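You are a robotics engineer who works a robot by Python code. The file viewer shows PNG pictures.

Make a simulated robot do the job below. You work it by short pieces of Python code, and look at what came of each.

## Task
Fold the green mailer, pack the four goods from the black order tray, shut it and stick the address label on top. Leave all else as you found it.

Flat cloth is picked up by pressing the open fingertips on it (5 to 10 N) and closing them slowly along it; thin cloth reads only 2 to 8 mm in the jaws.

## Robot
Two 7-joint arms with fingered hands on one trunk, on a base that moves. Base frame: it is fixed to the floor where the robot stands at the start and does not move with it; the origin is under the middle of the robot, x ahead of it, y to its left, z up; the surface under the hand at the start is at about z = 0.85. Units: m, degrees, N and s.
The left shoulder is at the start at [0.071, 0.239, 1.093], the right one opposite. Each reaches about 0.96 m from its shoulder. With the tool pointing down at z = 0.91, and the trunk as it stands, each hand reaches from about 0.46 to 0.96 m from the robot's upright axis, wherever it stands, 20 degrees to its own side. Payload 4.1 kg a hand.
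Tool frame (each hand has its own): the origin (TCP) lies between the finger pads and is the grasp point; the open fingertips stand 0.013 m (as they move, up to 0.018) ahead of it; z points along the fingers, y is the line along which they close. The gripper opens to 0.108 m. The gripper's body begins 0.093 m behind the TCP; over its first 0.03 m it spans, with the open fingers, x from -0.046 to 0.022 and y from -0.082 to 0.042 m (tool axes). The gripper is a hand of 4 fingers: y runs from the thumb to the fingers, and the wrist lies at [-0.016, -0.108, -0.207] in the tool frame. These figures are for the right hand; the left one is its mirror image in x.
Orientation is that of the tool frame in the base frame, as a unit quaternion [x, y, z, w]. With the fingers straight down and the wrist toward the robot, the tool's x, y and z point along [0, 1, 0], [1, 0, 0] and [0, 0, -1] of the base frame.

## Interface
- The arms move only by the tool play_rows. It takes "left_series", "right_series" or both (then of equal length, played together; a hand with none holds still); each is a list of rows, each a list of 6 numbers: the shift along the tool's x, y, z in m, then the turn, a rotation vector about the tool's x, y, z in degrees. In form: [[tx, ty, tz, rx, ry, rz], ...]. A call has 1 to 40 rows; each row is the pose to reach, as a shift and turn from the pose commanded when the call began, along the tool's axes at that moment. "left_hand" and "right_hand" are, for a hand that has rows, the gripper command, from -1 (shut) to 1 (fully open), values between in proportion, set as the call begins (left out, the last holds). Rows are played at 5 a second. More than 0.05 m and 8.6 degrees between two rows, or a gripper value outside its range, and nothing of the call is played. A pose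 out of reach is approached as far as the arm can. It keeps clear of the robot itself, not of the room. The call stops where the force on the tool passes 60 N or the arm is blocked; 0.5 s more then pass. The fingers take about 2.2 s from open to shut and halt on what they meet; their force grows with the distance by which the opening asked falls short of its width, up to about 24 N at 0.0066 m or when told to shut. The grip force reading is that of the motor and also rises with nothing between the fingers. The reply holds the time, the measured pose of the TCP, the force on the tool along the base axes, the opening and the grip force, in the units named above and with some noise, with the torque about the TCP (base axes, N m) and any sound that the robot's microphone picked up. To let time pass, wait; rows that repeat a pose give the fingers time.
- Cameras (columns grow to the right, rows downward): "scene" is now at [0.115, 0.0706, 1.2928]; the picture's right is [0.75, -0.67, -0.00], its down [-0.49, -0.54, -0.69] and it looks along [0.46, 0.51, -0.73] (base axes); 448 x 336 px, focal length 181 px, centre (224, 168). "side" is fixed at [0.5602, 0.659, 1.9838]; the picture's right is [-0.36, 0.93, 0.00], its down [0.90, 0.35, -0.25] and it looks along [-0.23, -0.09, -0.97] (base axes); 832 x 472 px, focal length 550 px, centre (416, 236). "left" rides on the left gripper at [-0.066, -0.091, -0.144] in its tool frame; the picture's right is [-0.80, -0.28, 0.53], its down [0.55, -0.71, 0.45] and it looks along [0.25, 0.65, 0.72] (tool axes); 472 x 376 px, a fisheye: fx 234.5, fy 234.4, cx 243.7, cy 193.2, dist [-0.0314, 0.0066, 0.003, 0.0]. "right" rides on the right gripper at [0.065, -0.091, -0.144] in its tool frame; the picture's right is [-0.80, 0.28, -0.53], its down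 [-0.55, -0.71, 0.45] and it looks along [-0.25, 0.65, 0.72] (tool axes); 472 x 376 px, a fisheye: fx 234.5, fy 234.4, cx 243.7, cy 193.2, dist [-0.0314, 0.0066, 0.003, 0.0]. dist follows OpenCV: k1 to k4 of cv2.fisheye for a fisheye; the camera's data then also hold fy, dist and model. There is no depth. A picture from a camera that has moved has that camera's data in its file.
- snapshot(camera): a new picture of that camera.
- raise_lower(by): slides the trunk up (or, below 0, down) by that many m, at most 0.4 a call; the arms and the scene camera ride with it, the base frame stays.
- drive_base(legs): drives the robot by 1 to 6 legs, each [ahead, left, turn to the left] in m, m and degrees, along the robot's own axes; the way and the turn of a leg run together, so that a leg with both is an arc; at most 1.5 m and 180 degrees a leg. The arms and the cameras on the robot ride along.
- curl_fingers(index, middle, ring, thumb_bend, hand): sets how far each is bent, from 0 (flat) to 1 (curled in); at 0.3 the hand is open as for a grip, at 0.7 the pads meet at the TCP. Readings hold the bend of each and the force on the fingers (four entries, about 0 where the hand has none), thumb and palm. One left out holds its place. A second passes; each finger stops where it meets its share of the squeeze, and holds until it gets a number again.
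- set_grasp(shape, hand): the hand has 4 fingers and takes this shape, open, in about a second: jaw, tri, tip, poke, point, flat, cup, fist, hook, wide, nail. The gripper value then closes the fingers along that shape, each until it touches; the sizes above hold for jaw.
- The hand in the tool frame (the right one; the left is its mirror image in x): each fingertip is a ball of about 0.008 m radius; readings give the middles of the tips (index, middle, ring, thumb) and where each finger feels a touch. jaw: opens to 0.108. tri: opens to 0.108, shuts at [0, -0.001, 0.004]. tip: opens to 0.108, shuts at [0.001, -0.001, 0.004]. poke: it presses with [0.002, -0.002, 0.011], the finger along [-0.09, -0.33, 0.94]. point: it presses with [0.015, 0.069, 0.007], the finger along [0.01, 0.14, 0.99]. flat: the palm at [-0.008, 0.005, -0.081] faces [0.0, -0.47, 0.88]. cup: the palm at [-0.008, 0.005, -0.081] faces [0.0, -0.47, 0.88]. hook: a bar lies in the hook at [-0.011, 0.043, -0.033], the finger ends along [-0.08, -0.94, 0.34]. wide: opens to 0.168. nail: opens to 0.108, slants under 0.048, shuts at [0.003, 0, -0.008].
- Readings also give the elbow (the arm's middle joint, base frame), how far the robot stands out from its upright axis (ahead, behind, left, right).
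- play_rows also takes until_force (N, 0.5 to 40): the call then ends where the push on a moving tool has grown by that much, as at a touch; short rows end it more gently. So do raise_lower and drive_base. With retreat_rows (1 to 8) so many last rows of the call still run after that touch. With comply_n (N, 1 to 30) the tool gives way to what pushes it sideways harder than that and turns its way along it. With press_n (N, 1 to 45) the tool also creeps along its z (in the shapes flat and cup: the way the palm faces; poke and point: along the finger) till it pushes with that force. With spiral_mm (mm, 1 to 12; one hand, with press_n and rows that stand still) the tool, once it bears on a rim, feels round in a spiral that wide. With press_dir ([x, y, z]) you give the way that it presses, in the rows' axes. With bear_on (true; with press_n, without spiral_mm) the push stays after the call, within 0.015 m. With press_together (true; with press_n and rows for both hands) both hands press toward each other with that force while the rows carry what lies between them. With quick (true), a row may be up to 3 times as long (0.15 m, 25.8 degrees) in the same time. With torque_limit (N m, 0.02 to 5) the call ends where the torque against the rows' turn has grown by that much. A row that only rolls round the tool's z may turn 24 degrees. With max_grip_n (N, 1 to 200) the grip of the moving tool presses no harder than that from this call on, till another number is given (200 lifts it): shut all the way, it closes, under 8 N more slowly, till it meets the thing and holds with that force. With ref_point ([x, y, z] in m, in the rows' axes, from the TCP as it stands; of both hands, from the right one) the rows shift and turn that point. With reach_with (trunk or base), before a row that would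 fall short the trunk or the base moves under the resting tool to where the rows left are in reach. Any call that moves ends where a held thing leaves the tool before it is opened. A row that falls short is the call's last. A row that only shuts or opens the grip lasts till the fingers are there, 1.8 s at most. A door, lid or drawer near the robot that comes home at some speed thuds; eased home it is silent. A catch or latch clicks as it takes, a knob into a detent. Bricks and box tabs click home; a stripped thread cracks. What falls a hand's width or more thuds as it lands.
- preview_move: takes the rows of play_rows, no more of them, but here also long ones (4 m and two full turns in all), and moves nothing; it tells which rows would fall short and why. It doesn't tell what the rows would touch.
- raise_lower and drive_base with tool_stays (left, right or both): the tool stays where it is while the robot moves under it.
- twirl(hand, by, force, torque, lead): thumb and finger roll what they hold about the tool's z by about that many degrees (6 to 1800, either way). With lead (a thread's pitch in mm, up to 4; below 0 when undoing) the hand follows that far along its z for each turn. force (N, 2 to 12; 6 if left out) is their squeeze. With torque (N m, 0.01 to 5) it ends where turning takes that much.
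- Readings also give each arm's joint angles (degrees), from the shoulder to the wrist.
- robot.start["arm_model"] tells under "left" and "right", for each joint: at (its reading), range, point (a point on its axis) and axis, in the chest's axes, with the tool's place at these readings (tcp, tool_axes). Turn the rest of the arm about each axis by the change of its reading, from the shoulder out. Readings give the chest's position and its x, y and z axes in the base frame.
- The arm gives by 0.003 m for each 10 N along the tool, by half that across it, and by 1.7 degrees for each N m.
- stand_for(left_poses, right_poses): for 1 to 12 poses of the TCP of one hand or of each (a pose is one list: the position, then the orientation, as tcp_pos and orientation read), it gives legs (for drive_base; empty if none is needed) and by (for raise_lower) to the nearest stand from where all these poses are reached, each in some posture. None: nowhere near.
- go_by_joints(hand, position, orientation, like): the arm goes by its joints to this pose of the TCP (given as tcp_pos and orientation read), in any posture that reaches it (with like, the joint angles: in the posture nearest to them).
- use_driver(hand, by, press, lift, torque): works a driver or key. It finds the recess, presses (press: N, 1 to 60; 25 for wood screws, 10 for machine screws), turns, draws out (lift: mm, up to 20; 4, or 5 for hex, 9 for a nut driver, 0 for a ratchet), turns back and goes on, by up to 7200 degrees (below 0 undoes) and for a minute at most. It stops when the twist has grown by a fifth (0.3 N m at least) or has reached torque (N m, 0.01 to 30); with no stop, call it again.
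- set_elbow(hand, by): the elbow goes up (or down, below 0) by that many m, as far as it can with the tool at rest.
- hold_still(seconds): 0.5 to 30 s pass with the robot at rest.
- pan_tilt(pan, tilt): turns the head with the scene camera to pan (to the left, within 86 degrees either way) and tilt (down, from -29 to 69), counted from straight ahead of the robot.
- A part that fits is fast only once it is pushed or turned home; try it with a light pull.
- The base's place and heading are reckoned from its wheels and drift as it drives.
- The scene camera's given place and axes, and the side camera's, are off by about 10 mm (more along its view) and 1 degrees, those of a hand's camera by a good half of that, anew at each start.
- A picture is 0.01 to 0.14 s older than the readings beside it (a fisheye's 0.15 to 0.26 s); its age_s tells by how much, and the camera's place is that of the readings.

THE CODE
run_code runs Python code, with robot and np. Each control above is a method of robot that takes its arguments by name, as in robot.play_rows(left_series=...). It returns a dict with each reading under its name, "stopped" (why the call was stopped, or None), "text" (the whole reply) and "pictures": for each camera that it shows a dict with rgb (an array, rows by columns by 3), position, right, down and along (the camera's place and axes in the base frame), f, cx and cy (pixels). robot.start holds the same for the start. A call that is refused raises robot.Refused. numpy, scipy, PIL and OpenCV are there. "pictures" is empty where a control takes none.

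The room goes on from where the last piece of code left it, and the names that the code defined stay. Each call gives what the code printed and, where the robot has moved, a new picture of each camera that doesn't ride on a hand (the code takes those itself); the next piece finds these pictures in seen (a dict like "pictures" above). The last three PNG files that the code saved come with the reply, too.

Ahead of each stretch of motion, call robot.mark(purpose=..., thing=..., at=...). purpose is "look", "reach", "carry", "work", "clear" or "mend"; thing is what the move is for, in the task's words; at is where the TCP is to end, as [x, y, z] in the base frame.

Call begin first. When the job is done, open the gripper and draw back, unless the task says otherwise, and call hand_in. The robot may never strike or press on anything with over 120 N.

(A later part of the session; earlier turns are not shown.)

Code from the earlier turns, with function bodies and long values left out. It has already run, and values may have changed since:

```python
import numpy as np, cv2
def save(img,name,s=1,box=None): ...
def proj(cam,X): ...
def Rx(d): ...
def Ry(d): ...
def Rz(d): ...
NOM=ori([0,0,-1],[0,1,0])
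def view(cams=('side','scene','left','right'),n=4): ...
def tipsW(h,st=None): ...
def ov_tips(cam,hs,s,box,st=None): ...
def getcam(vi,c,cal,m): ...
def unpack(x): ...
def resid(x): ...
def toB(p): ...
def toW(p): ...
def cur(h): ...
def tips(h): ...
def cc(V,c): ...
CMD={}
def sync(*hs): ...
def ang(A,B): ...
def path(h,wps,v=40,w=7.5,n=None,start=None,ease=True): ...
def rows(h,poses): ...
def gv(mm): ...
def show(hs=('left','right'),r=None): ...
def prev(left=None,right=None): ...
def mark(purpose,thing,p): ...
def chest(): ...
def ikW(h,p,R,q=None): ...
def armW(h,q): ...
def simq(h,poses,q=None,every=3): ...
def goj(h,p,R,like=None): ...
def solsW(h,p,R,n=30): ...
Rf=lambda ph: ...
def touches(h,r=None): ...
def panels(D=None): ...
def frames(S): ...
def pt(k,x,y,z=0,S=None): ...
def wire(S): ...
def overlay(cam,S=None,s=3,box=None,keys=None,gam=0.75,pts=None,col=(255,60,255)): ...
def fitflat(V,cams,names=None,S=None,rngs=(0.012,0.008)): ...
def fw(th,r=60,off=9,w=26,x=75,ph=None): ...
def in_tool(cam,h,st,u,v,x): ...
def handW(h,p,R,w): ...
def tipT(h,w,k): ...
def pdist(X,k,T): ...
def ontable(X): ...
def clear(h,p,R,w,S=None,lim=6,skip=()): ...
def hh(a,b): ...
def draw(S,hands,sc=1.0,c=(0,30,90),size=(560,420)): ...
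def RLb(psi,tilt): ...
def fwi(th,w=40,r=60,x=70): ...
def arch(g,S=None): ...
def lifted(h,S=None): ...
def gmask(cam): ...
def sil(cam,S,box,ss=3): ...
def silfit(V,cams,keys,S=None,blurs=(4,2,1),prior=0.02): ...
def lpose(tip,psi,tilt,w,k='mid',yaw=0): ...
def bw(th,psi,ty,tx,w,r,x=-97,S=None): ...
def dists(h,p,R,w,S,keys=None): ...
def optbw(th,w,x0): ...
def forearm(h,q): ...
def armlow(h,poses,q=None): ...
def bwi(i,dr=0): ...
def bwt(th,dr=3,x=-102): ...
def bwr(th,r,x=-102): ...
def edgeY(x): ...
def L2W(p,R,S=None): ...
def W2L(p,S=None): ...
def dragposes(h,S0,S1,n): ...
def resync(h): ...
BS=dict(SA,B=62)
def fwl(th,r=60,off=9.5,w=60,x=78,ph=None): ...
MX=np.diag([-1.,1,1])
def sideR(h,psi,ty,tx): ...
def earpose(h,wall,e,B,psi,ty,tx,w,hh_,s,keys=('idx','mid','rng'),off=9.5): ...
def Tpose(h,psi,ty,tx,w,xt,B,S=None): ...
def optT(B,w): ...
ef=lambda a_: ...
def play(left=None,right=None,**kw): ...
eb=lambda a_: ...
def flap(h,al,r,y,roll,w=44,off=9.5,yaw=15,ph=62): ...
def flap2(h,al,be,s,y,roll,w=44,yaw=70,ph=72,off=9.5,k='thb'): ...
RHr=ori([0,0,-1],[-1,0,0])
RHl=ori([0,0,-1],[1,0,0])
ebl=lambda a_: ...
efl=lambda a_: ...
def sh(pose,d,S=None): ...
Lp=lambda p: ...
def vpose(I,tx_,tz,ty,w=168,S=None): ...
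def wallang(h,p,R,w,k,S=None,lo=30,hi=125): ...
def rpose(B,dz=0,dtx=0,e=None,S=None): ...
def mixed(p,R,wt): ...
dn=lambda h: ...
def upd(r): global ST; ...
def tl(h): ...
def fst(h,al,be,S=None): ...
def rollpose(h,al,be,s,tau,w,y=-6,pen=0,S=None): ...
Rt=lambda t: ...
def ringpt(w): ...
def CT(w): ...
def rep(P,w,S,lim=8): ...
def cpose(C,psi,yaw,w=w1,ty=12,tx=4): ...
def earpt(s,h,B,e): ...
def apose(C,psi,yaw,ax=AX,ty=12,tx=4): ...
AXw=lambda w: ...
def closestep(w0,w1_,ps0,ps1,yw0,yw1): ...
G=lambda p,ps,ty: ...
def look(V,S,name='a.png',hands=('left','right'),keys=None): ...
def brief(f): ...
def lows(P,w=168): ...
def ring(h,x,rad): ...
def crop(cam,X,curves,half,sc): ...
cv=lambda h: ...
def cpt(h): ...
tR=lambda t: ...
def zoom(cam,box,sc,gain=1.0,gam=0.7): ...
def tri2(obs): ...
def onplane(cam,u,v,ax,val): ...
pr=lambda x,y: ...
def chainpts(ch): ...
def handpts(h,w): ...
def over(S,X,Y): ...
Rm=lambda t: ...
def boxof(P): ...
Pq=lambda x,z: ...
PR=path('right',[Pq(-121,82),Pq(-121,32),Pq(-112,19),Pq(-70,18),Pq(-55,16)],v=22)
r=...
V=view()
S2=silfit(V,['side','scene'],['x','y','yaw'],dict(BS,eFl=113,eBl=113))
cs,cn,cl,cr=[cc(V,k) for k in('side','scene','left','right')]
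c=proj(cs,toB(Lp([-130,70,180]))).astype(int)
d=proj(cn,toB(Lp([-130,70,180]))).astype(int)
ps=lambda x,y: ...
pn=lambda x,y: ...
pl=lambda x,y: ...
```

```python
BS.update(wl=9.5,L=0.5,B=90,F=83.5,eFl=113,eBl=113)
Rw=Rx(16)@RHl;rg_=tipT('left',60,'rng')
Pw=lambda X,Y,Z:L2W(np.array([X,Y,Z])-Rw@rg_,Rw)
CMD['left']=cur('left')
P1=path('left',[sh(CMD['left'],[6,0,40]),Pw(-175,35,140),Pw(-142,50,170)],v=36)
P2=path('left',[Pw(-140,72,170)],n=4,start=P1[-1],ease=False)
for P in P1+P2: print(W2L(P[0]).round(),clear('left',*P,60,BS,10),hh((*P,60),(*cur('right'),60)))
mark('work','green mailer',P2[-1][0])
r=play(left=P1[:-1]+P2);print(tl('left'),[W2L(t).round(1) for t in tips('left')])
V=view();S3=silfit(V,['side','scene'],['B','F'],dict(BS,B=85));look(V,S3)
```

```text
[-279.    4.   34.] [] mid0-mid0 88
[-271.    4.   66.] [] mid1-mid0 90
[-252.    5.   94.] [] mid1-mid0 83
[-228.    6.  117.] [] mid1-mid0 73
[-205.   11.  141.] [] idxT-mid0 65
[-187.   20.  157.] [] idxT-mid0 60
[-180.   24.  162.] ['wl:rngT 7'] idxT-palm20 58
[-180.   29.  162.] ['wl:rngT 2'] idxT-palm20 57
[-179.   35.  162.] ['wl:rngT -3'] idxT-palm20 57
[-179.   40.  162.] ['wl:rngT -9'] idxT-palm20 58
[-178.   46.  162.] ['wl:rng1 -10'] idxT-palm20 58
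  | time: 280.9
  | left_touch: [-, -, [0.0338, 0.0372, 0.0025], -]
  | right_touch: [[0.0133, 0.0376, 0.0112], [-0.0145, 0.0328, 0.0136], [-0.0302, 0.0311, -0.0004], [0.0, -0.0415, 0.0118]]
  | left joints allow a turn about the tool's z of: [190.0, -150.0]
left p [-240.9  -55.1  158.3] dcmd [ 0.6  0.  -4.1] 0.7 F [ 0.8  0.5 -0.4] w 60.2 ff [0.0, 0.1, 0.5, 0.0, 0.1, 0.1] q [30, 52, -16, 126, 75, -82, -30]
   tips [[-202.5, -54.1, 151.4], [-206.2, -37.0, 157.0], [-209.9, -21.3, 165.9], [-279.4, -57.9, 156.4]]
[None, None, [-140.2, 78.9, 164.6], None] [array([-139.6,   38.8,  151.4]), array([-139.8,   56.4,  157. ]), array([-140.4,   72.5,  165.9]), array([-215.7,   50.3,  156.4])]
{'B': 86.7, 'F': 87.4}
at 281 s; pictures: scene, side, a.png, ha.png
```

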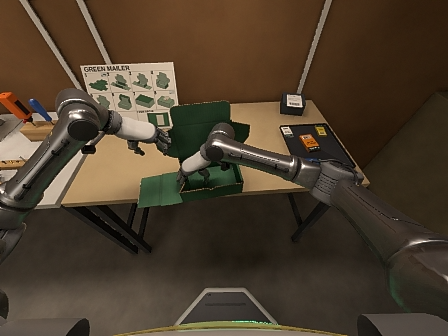

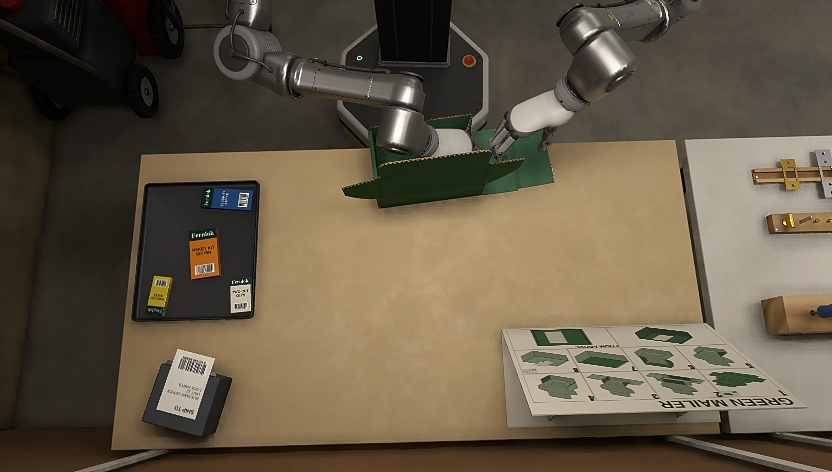

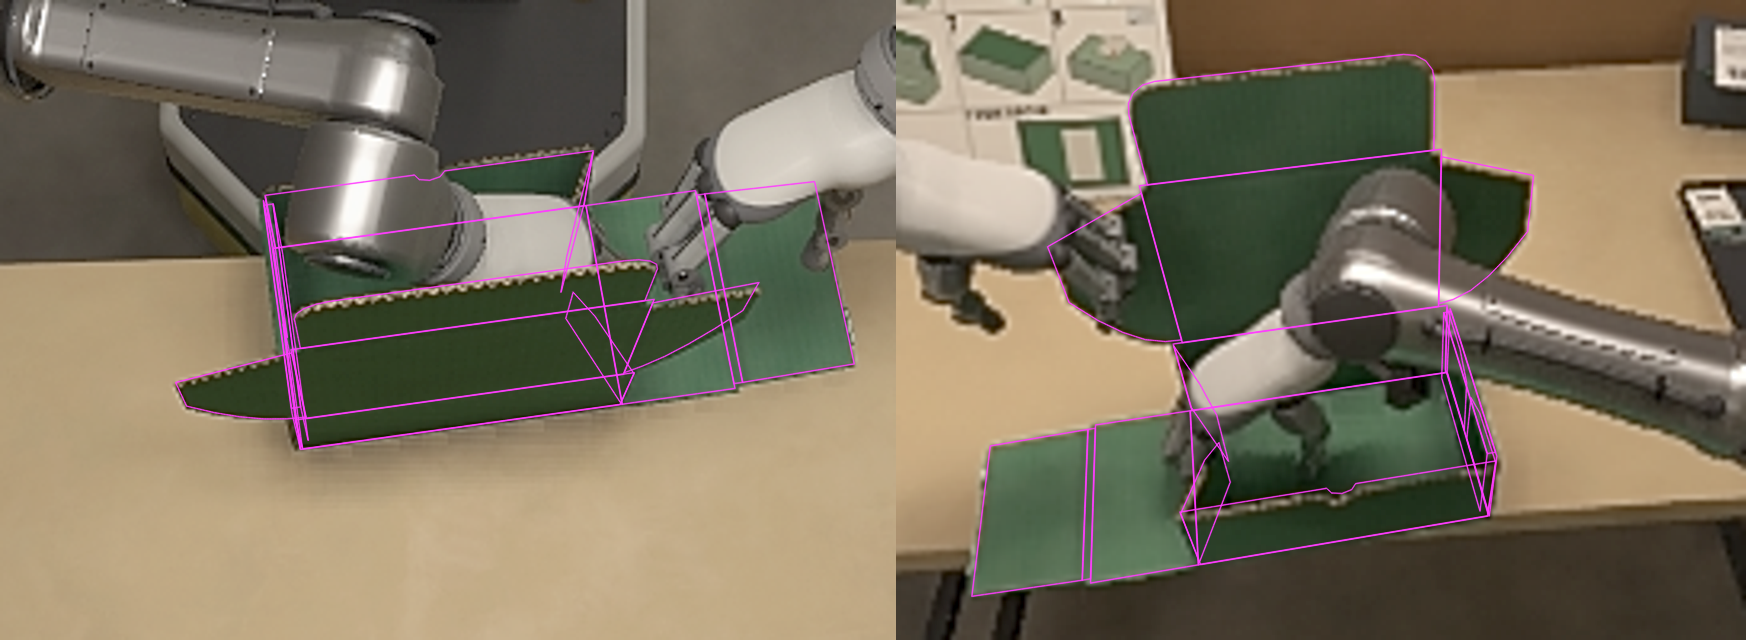

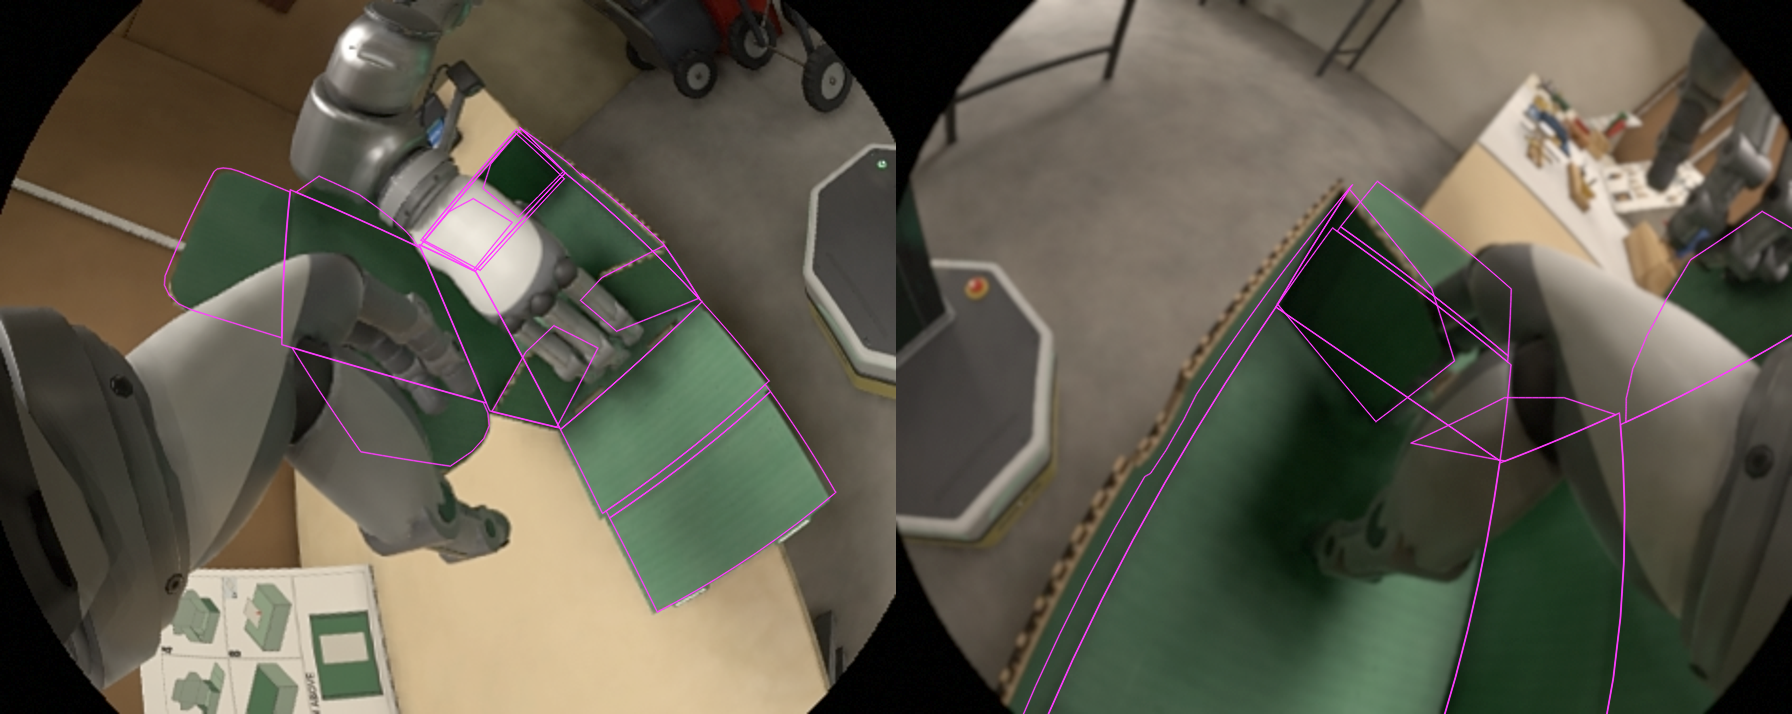

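```python
BS.update(B=85.5,F=84)
SLf=dict(BS);SLf['x']-=2.5*np.cos(np.radians(BS['yaw']));SLf['y']-=2.5*np.sin(np.radians(BS['yaw']))
args=[(0,0,58,36,60,-78),(14,5,60,33,60,-78),(28,8,62,27,60,-76),(44,10,63,19,60,-72),(60,10,60,11,60,-66),(76,10,56,4,60,-60)]
UP=[rollpose('left',*a,S=SLf) for a in args]
for a,P in zip(args,UP): print(a,W2L(P[0]).round(),clear('left',*P,60,fst('left',a[0],a[1],SLf),10),clear('right',*cur('right'),60,fst('left',a[0],a[1],SLf),8,skip=('base','eFl','eBl')))
CMD['left']=cur('left');c0=sh(CMD['left'],[0,5,0])
Rt=lambda t:Rz(BS['yaw'])@MX@Ry(t)@RHr@MX
PA=path('left',[c0],n=2,ease=False)+path('left',[sh(c0,[-22,-30,-4]),(Lp([-275,-60,105]),Rt(14)),(Lp([-318,-92,10]),Rt(29)),sh(UP[0],[-27,-10,-4]),sh(UP[0],[0,0,-7])],v=34,start=c0)
for P in PA: print(W2L(P[0]).round(),clear('left',*P,60,SLf,12))
print(armlow('left',PA));simq('left',PA+path('left',UP,start=PA[-1]))
prev(left=PA)
```

```text
(0, 0, 58, 36, 60, -78) [-288.  -78.  -78.] ['il:mid0 -3', 'table:rng0 8'] ['table:idxT 2']
(14, 5, 60, 33, 60, -78) [-302.  -78.  -25.] ['il:mid0 0'] ['table:idxT 2']
(28, 8, 62, 27, 60, -76) [-296.  -76.   32.] ['il:mid1 0'] ['table:idxT 2']
(44, 10, 63, 19, 60, -72) [-272.  -72.   84.] ['il:mid1 0'] ['table:idxT 2']
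(60, 10, 60, 11, 60, -66) [-240.  -66.  117.] ['il:mid1 0'] ['ol:mid1 7', 'table:idxT 2']
(76, 10, 56, 4, 60, -60) [-200.  -60.  138.] ['il:mid1 0'] ['ol:mid0 1', 'table:idxT 2']
[-177.   48.  158.] ['wl:rngT -3']
[-177.   50.  158.] ['wl:rngT -6']
[-187.   36.  157.] ['wl:rngT 6']
[-206.   12.  152.] []
[-226.  -10.  144.] []
[-245.  -32.  131.] []
[-265.  -51.  116.] []
[-283.  -66.   96.] []
[-298.  -78.   71.] []
[-311.  -87.   44.] []
[-318.  -92.   14.] []
[-318.  -92.  -17.] ['il:rngT 2']
[-317.  -91.  -48.] ['il:mid1 5']
[-316.  -89.  -79.] []
[-297.  -81.  -85.] ['il:mid0 7']
[-288.  -78.  -85.] ['il:mid0 3', 'table:palm20 8']
[241, 240, 246, 258, 270, 279, 278, 266, 245, 216, 179, 144, 110, 74, 62, 59]
0 [31, 51, -16, 124, 76, -82, -31] elbow [-508. -368.  208.] 
3 [23, 55, -11, 129, 80, -80, -32] elbow [-531. -411.  205.] 
6 [7, 57, 3, 126, 100, -78, -43] elbow [-553. -501.  195.] 
9 [-6, 52, 10, 115, 111, -80, -63] elbow [-533. -574.  158.] 
12 [-6, 43, 7, 99, 113, -83, -81] elbow [-495. -576.  117.] 
15 [-2, 39, 4, 92, 112, -83, -86] elbow [-471. -553.   95.] 
18 [-5, 46, 8, 107, 112, -81, -71] elbow [-510. -566.  131.] 
21 [3, 56, 3, 125, 103, -77, -45] elbow [-550. -521.  185.] 
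24 [19, 58, -10, 132, 92, -80, -25] elbow [-546. -436.  213.] 
every row is in reach
left fingertips at the last pose, as now bent (base frame): [[-0.053, 0.697, 0.785], [-0.038, 0.706, 0.785], [-0.023, 0.717, 0.789], [-0.073, 0.757, 0.742]]
at 281 s; pictures: scene, side
```

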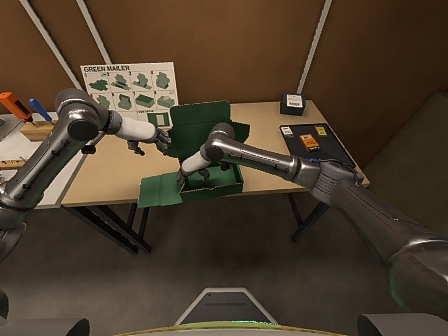

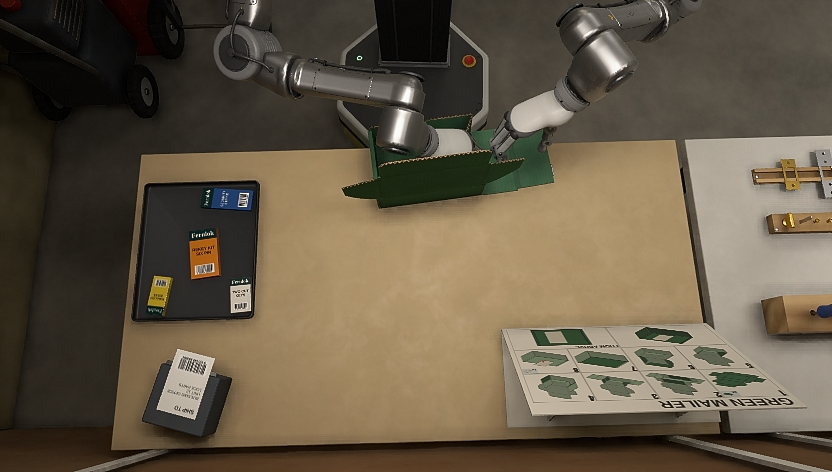

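```python
args=[(0,0,62,36,60,-79),(14,6,61,33,60,-79),(28,9,62,27,60,-76),(44,11,63,19,60,-72),(60,11,60,11,60,-66),(75,11,56,4,60,-60)]
UP=[rollpose('left',*a,S=SLf) for a in args]
PA=path('left',[c0],n=2,ease=False)+path('left',[sh(c0,[-22,-30,-4]),(Lp([-280,-62,105]),Rt(14)),(Lp([-328,-97,10]),Rt(29)),sh(UP[0],[-32,-13,0]),sh(UP[0],[0,0,-8])],v=36,start=c0)
for P in PA[8:]: print(W2L(P[0]).round(),clear('left',*P,60,SLf,12))
mark('reach','green mailer',UP[0][0])
r=play(left=PA)
V=view();S3=silfit(V,['side','scene'],['x','y','yaw','B'],dict(BS,B=85));look(V,S3)
cs,cn=cc(V,'side'),cc(V,'scene')
save(np.hstack([zoom(cs,(c[0]-35,c[1]-35,c[0]+35,c[1]+35),9,1.2),zoom(cn,(d[0]-21,d[1]-21,d[0]+21,d[1]+21),15,1.2)]),'z.png')
```

```text
[-314.  -87.   57.] []
[-326.  -96.   26.] []
[-328.  -97.   -9.] []
[-327.  -96.  -43.] []
[-324.  -92.  -78.] []
[-302.  -83.  -86.] ['il:mid0 11']
[-292.  -79.  -86.] ['il:mid0 6', 'table:palm20 9']
  | time: 284.4
  | right_touch: [[0.0136, 0.0378, 0.0123], [-0.0146, 0.0325, 0.0137], [-0.0297, 0.0302, -0.0004], [-0.0008, -0.0408, 0.0115]]
  | left joints allow a turn about the tool's z of: [120.0, -170.0]
left p [-328.9 -200.2  -86.8] dcmd [-0.1 -0.4 -0.5] 0.2 F [ 0.   0.4 -0.3] w 60.0 ff [0.0, 0.0, 0.0, 0.0, 0.0, 0.0] q [-3, 38, 6, 93, 111, -85, -86]
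   tips [[-294.6, -202.0, -68.2], [-298.8, -184.0, -67.7], [-304.3, -168.1, -64.9], [-358.1, -201.7, -112.1]]
{'x': -57.7, 'y': -64.2, 'yaw': 11.5, 'B': 85.9}
at 284 s; pictures: scene, side, a.png, ha.png, z.png
```

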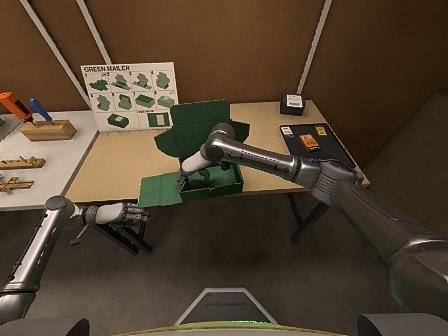

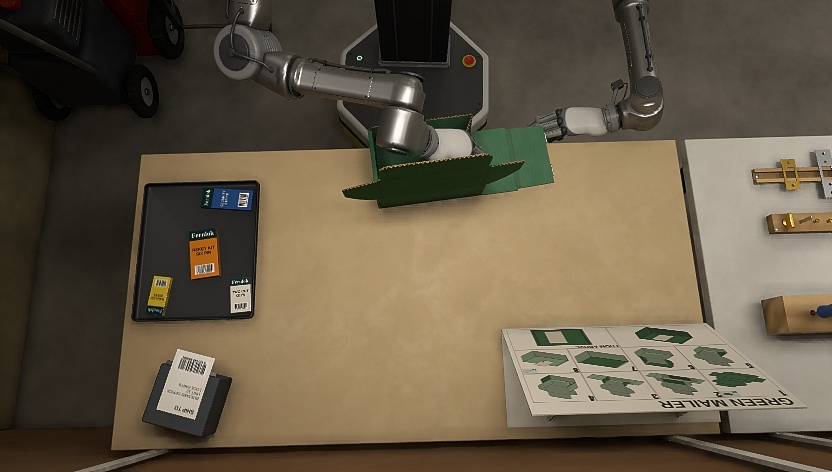

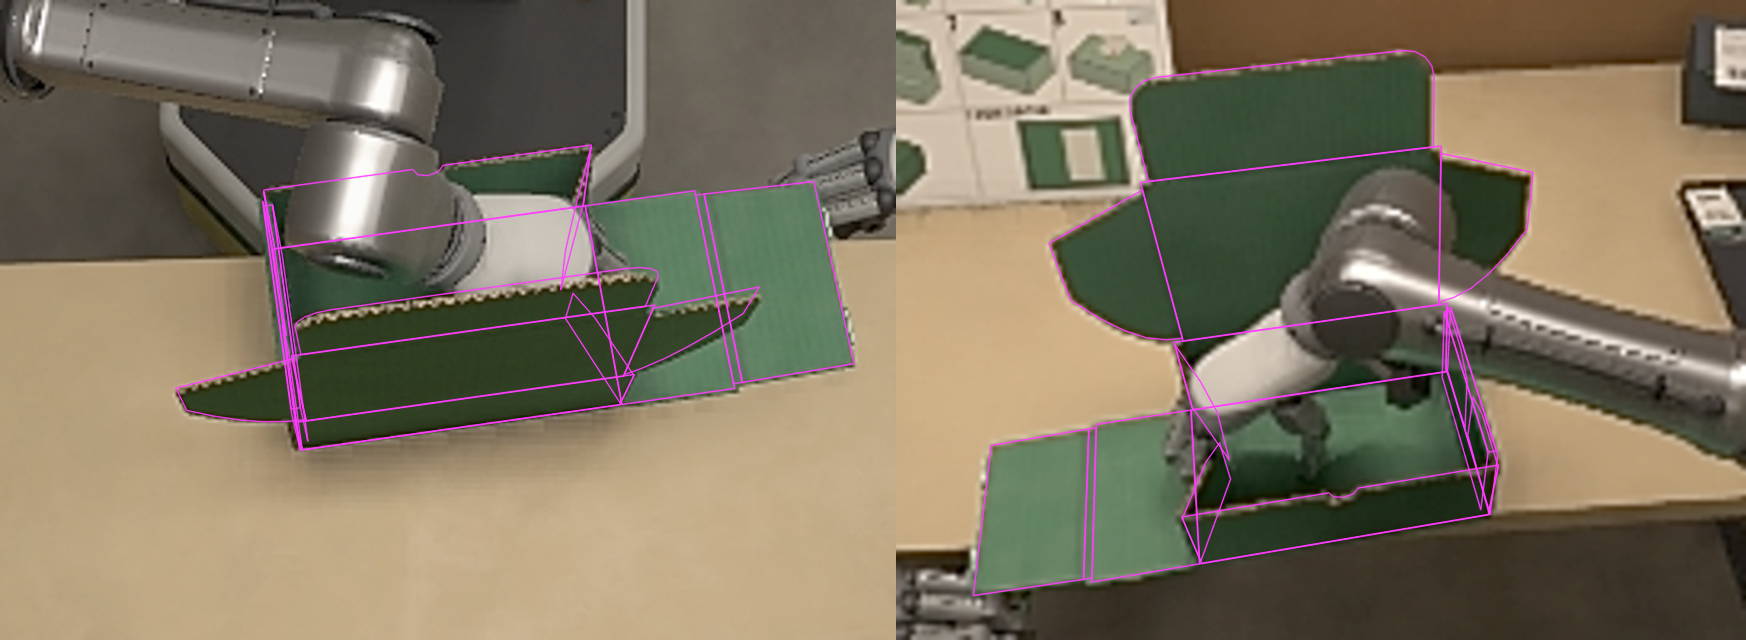

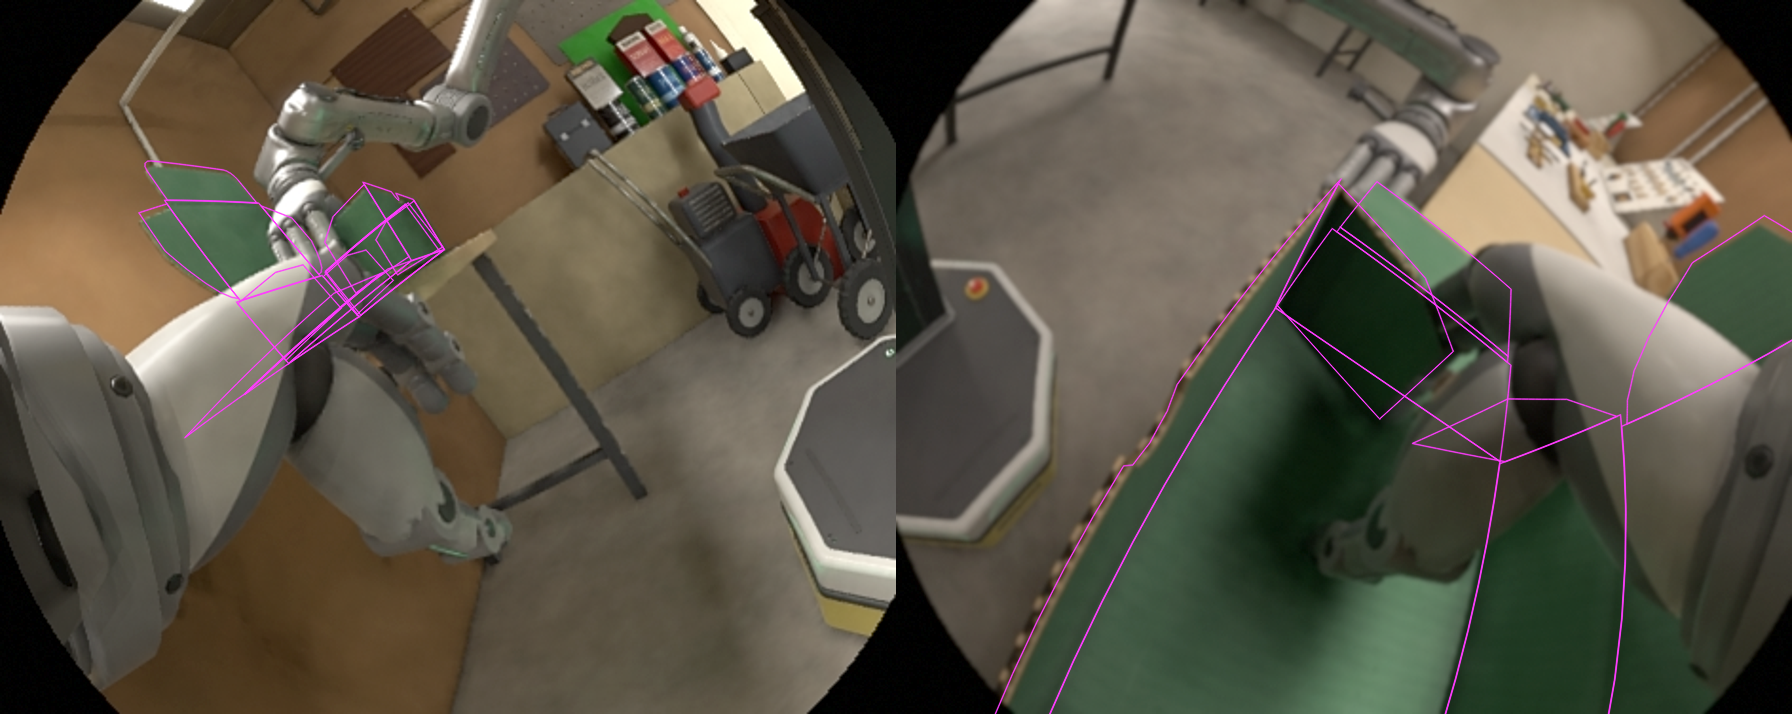

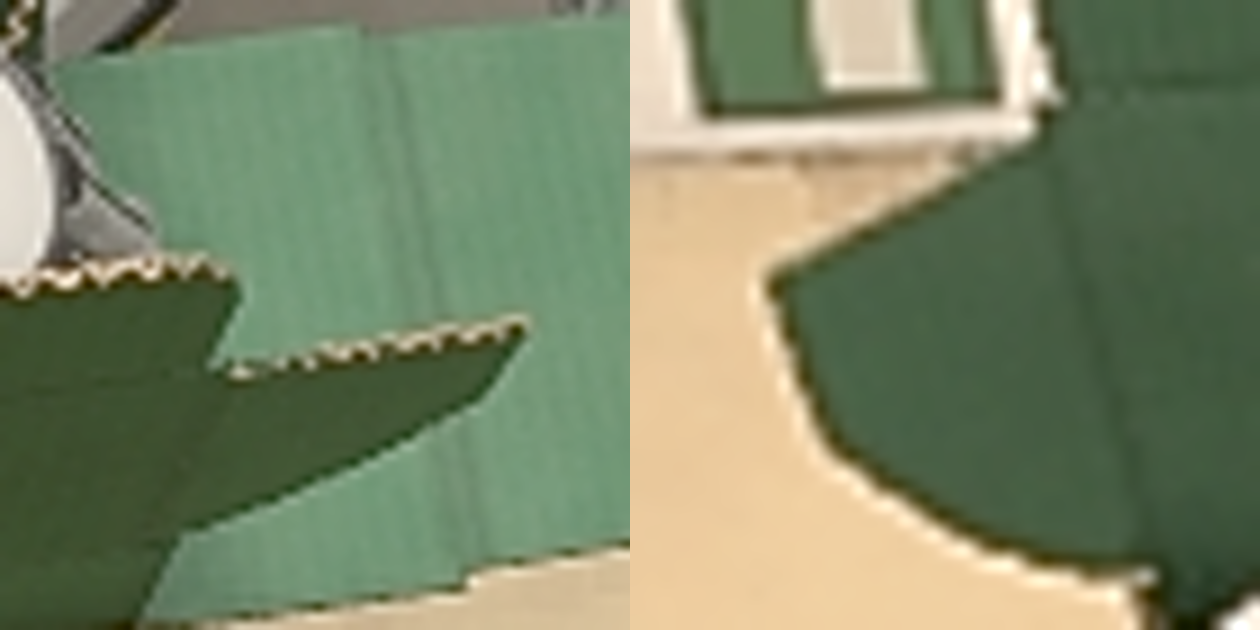

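```python
BS.update(B=84.5)
PU=path('left',UP,v=22)
mark('work','green mailer',UP[-1][0])
r=play(left=PU);print(len(PU),tl('left'),tl('right'))
V=view();S3=silfit(V,['side','scene'],['x','y','yaw','ol','il'],fst('left',72,14));look(V,S3)
```

```text
| time: 287.6
  | left_touch: [-, [0.0098, 0.0637, -0.0168], -, -]
  | right_touch: [[0.0133, 0.0382, 0.0122], [-0.0141, 0.0328, 0.0127], [-0.03, 0.0317, -0.0001], [0.0001, -0.0408, 0.012]]
  | left joints allow a turn about the tool's z of: [180.0, -30.0]
left p [-245.1 -163.1  137.5] dcmd [-1.8  0.1 -0. ] 0.3 F [-1.2 -0.1 -0.2] w 60.4 ff [0.0, 0.5, 0.0, 0.0, 0.0, 0.0] q [19, 56, -8, 133, 91, -82, -24]
   tips [[-206.2, -163.7, 135.5], [-210.2, -145.7, 136.3], [-213.9, -129.4, 139.9], [-283.2, -166.5, 131.5]]
14 [None, [-140.5, -49.7, 158.6], None, None] [[-94.8, -25.7, 1.9], [-89.6, 1.7, 1.4], [-88.5, 17.6, 14.3], [-15.9, -12.2, 1.8]]
{'x': -57.1, 'y': -64.6, 'yaw': 11.1, 'ol': 69.5, 'il': 15.5}
at 288 s; pictures: scene, side, a.png, ha.png
```

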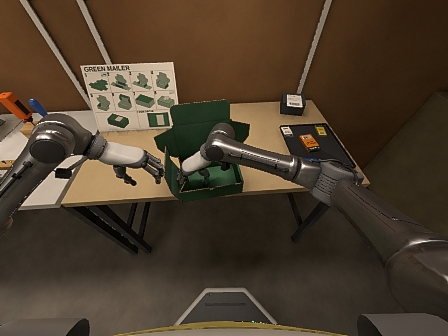

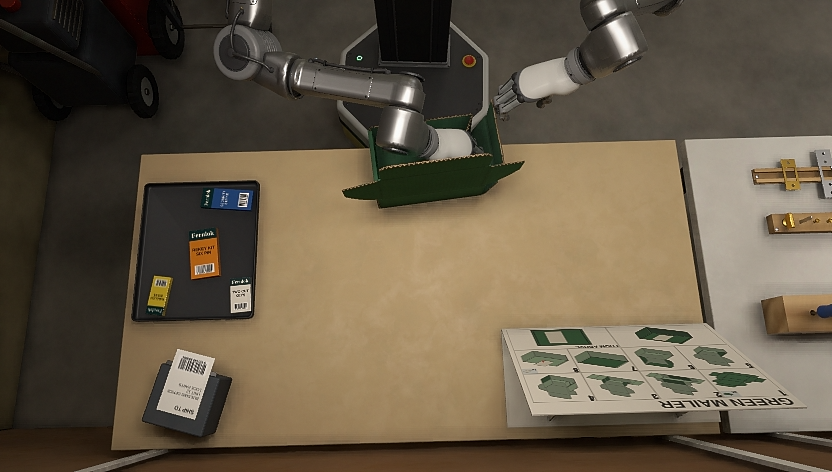

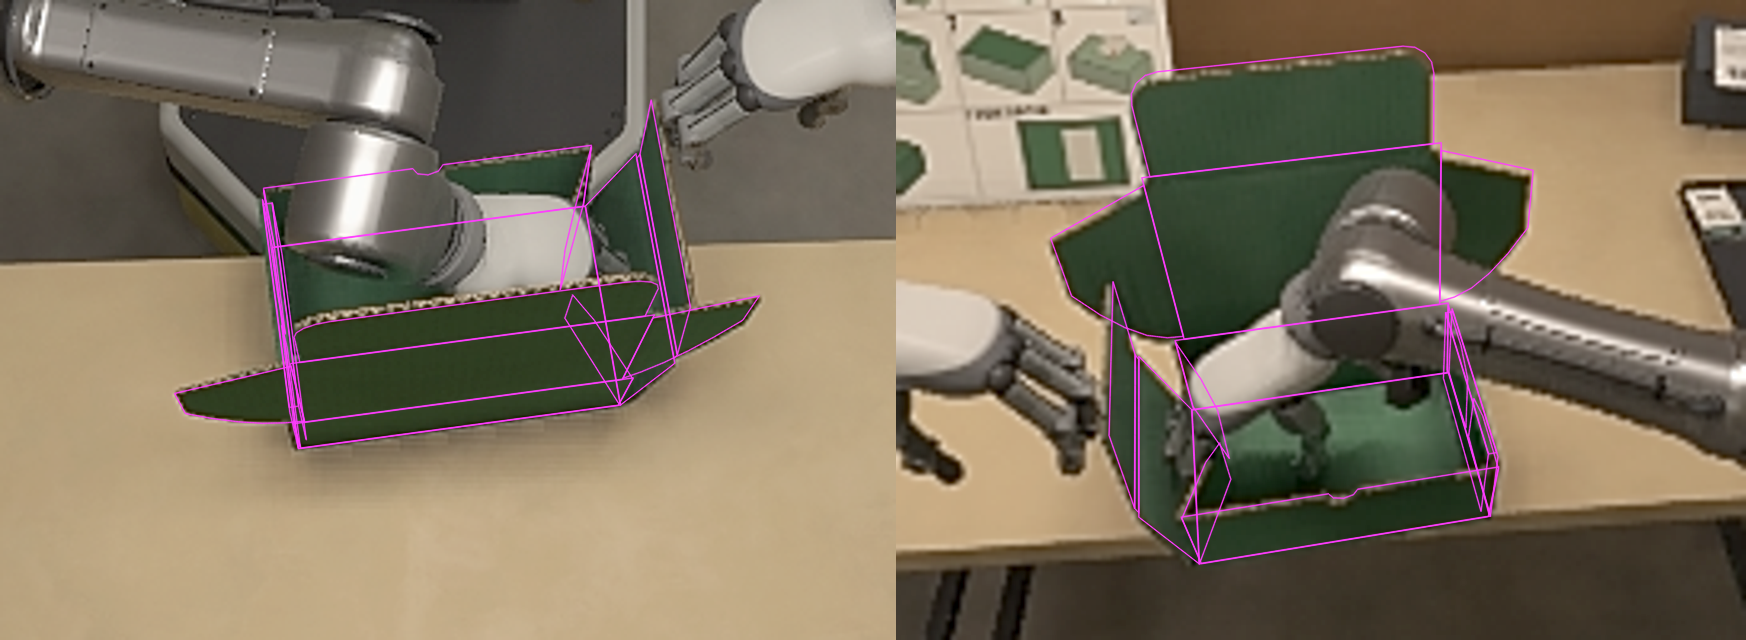

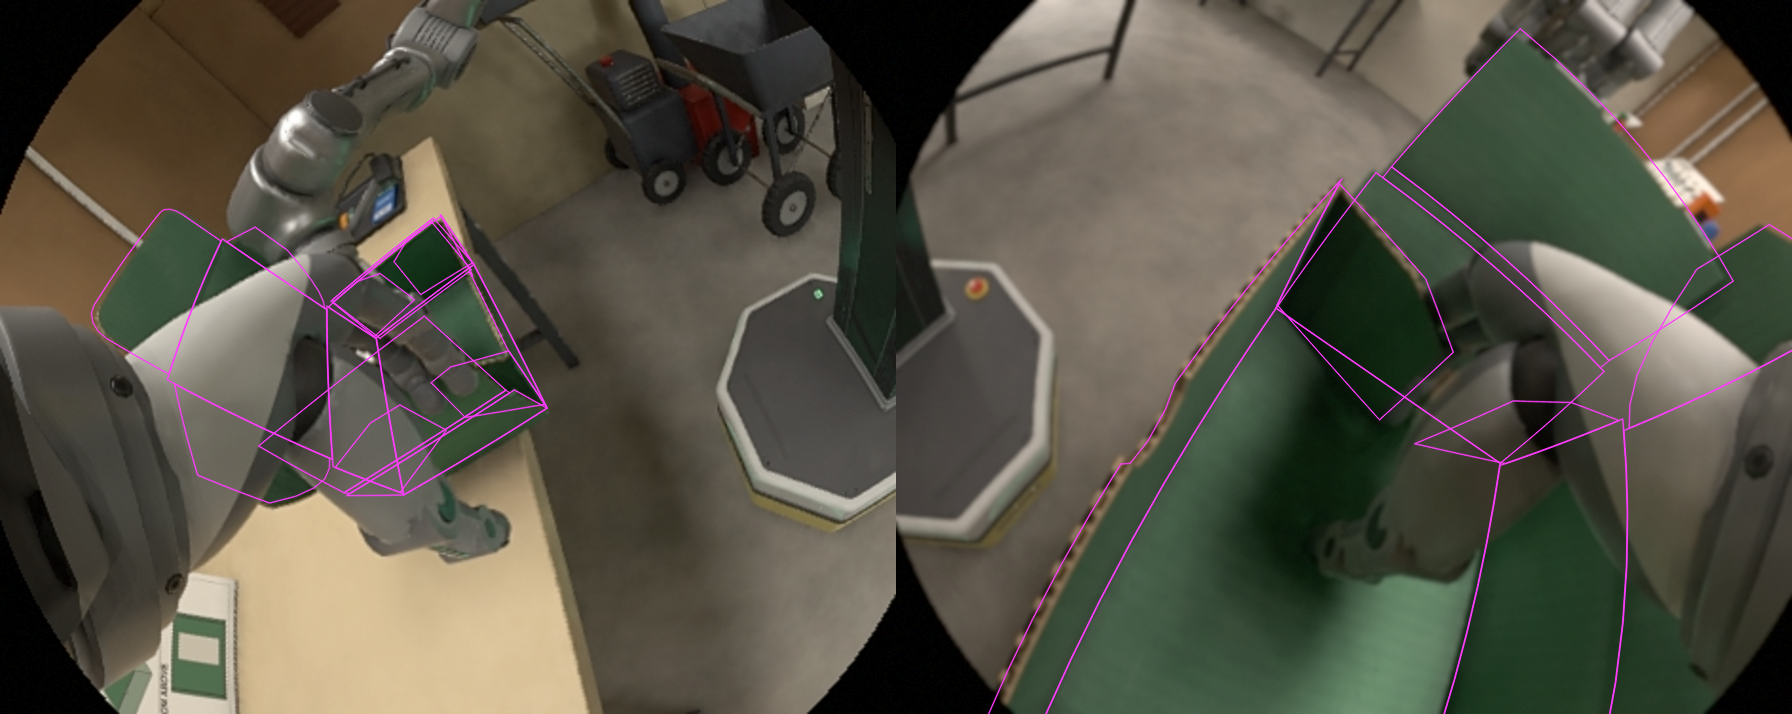

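```python
BS.update(x=-57.6,y=-64.4,yaw=11.3)
SLf=dict(BS);SLf['x']-=2.0*np.cos(np.radians(BS['yaw']));SLf['y']-=2.0*np.sin(np.radians(BS['yaw']))
print(W2L(rollpose('left',69.5,22,56,4,60,-60,S=SLf)[0]),W2L(CMD['left'][0]))
Pl=rollpose('left',61,19,58,8,60,-8,S=SLf);PL=path('left',[Pl],n=5)
mt=tipT('right',60,'mid')
def fpose(X,z,tau,Y=-14):
    R=Ry(tau)@RHr;v=R@mt;return L2W([X-v[0],Y,z-v[2]],R)
r0=CMD['right'];hold=L2W([42,-8,17],Rz(30)@NOM)
rw=[fpose(-97,14,0),fpose(-113,24,4),fpose(-119,50,11),fpose(-112,100,11),L2W([-25,-12,112],Rz(68)@NOM),L2W([34,-8,85],Rz(38)@NOM),hold]
P1=path('right',rw[:2],n=3,ease=False);PR=[r0]*4+P1+path('right',rw[2:],v=30,w=8,start=P1[-1])
Sx=dict(fst('left',61,19,SLf),eFl=86,eBl=86)
for i,P in enumerate(PR[4:]): print(W2L(P[0]).round(),clear('right',*P,60,Sx,8),hh((*Pl,60),(*P,60)))
mark('reach','green mailer',hold[0])
r=play(left=PL,right=PR)
if not r['stopped']:
    r=play(right=[sh(hold,[0,0,-4]),sh(hold,[0,0,-7])]+[sh(hold,[0,0,-8])]*2,press_n=16,bear_on=True)
print(tl('left'),tl('right'))
V=view();S3=silfit(V,['side','scene'],['x','y','yaw','ol','il'],Sx);look(V,S3)
```

```text
[-200.01930188  -60.          137.6874461 ] [-203.25308424  -60.04004117  137.5       ]
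[-59. -14.  18.] ['base:idxT 5', 'eFl:mid1 -6', 'eBl:rng0 1', 'ol:mid1 6', 'table:idxT 7'] mid1-mid0 72
[-65. -14.  23.] ['eFl:mid1 -7', 'eBl:rng0 -4', 'ol:mid1 5'] mid1-mid0 67
[-75. -14.  25.] ['eFl:idx0 -10', 'eBl:rng0 -10', 'ol:mid1 -2'] mid1-mid0 59
[-80. -14.  37.] ['eFl:idx1 -6', 'eBl:rngT -7', 'ol:mid1 3'] mid1-mid0 53
[-80. -14.  64.] ['eFl:idxT -6', 'eBl:rngT -6'] mid1-mid0 39
[-76. -14.  91.] [] mid1-mid0 34
[-66. -14. 103.] [] mid1-mid0 40
[-51. -13. 108.] [] mid1-mid0 55
[-33. -12. 112.] [] mid1-mid0 74
[-18. -12. 112.] [] mid1-mid0 93
[ -0. -10. 108.] [] mid1-idx0 113
[ 17.  -9. 101.] [] mid1-idx0 134
[30. -8. 91.] [] mid0-idx0 151
[37. -8. 74.] [] mid0-idx0 163
[41. -8. 46.] [] mid1-idx0 172
[42. -8. 25.] [] mid1-idx0 177
[42. -8. 17.] ['base:idxT 3', 'table:idxT 5'] mid1-idx0 179
  | time: 292.3
  | right_touch: [-, [-0.0141, 0.0368, 0.012], -, -]
  | left joints allow a turn about the tool's z of: [170.0, -110.0]
  | right joints allow a turn about the tool's z of: [70.0, -220.0]
left p [-274.7 -116.5  126.7] dcmd [ 2.6 -0.1  0.7] 0.6 F [-0.3  0.3  0.2] w 59.8 ff [0.0, 0.0, 0.1, 0.0, 0.1, 0.0] q [20, 55, -7, 121, 96, -82, -35]
   tips [[-235.8, -117.2, 127.8], [-239.2, -100.8, 128.0], [-243.7, -82.9, 131.7], [-312.2, -119.8, 117.7]]
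right p [-13.4 -65.8  14.5] dcmd [ 1.5 -1.8 -2.5] 0.4 F [ 0.2 -1.2  0.3] w 60.8 ff [0.0, 1.1, 0.0, 0.1, 0.0, 0.1] q [39, 28, -58, 115, 27, -75, 38]
   tips [[-45.5, -43.5, 10.6], [-31.4, -30.7, 9.7], [-18.2, -17.9, 13.8], [14.3, -91.5, 11.2]]
  | time: 293.6
  | right_touch: [[0.0129, 0.0378, 0.0118], [-0.012, 0.0374, 0.0118], -, [0.0003, -0.0445, 0.0125]]
  | right joints allow a turn about the tool's z of: [70.0, -220.0]
right p [-16.1 -63.6  14. ] dcmd [ 0.5 -0.2  5. ] 0.0 F [ 3.  -1.3 16.8] w 60.3 ff [6.0, 1.3, 0.0, 0.0, 9.6, 0.0] q [39, 27, -58, 114, 26, -75, 38]
   tips [[-46.0, -42.7, 9.8], [-33.8, -28.4, 9.4], [-20.4, -15.7, 13.7], [11.9, -90.6, 11.3]]
[] [[10.9, 19.0, 2.3], [32.7, 31.1, 2.4], None, [62.8, -46.1, 1.4]]
{'x': -11.7, 'y': -55.3, 'yaw': 12.7, 'ol': 25.3, 'il': -1.6}
at 294 s; pictures: scene, side, a.png, ha.png
```

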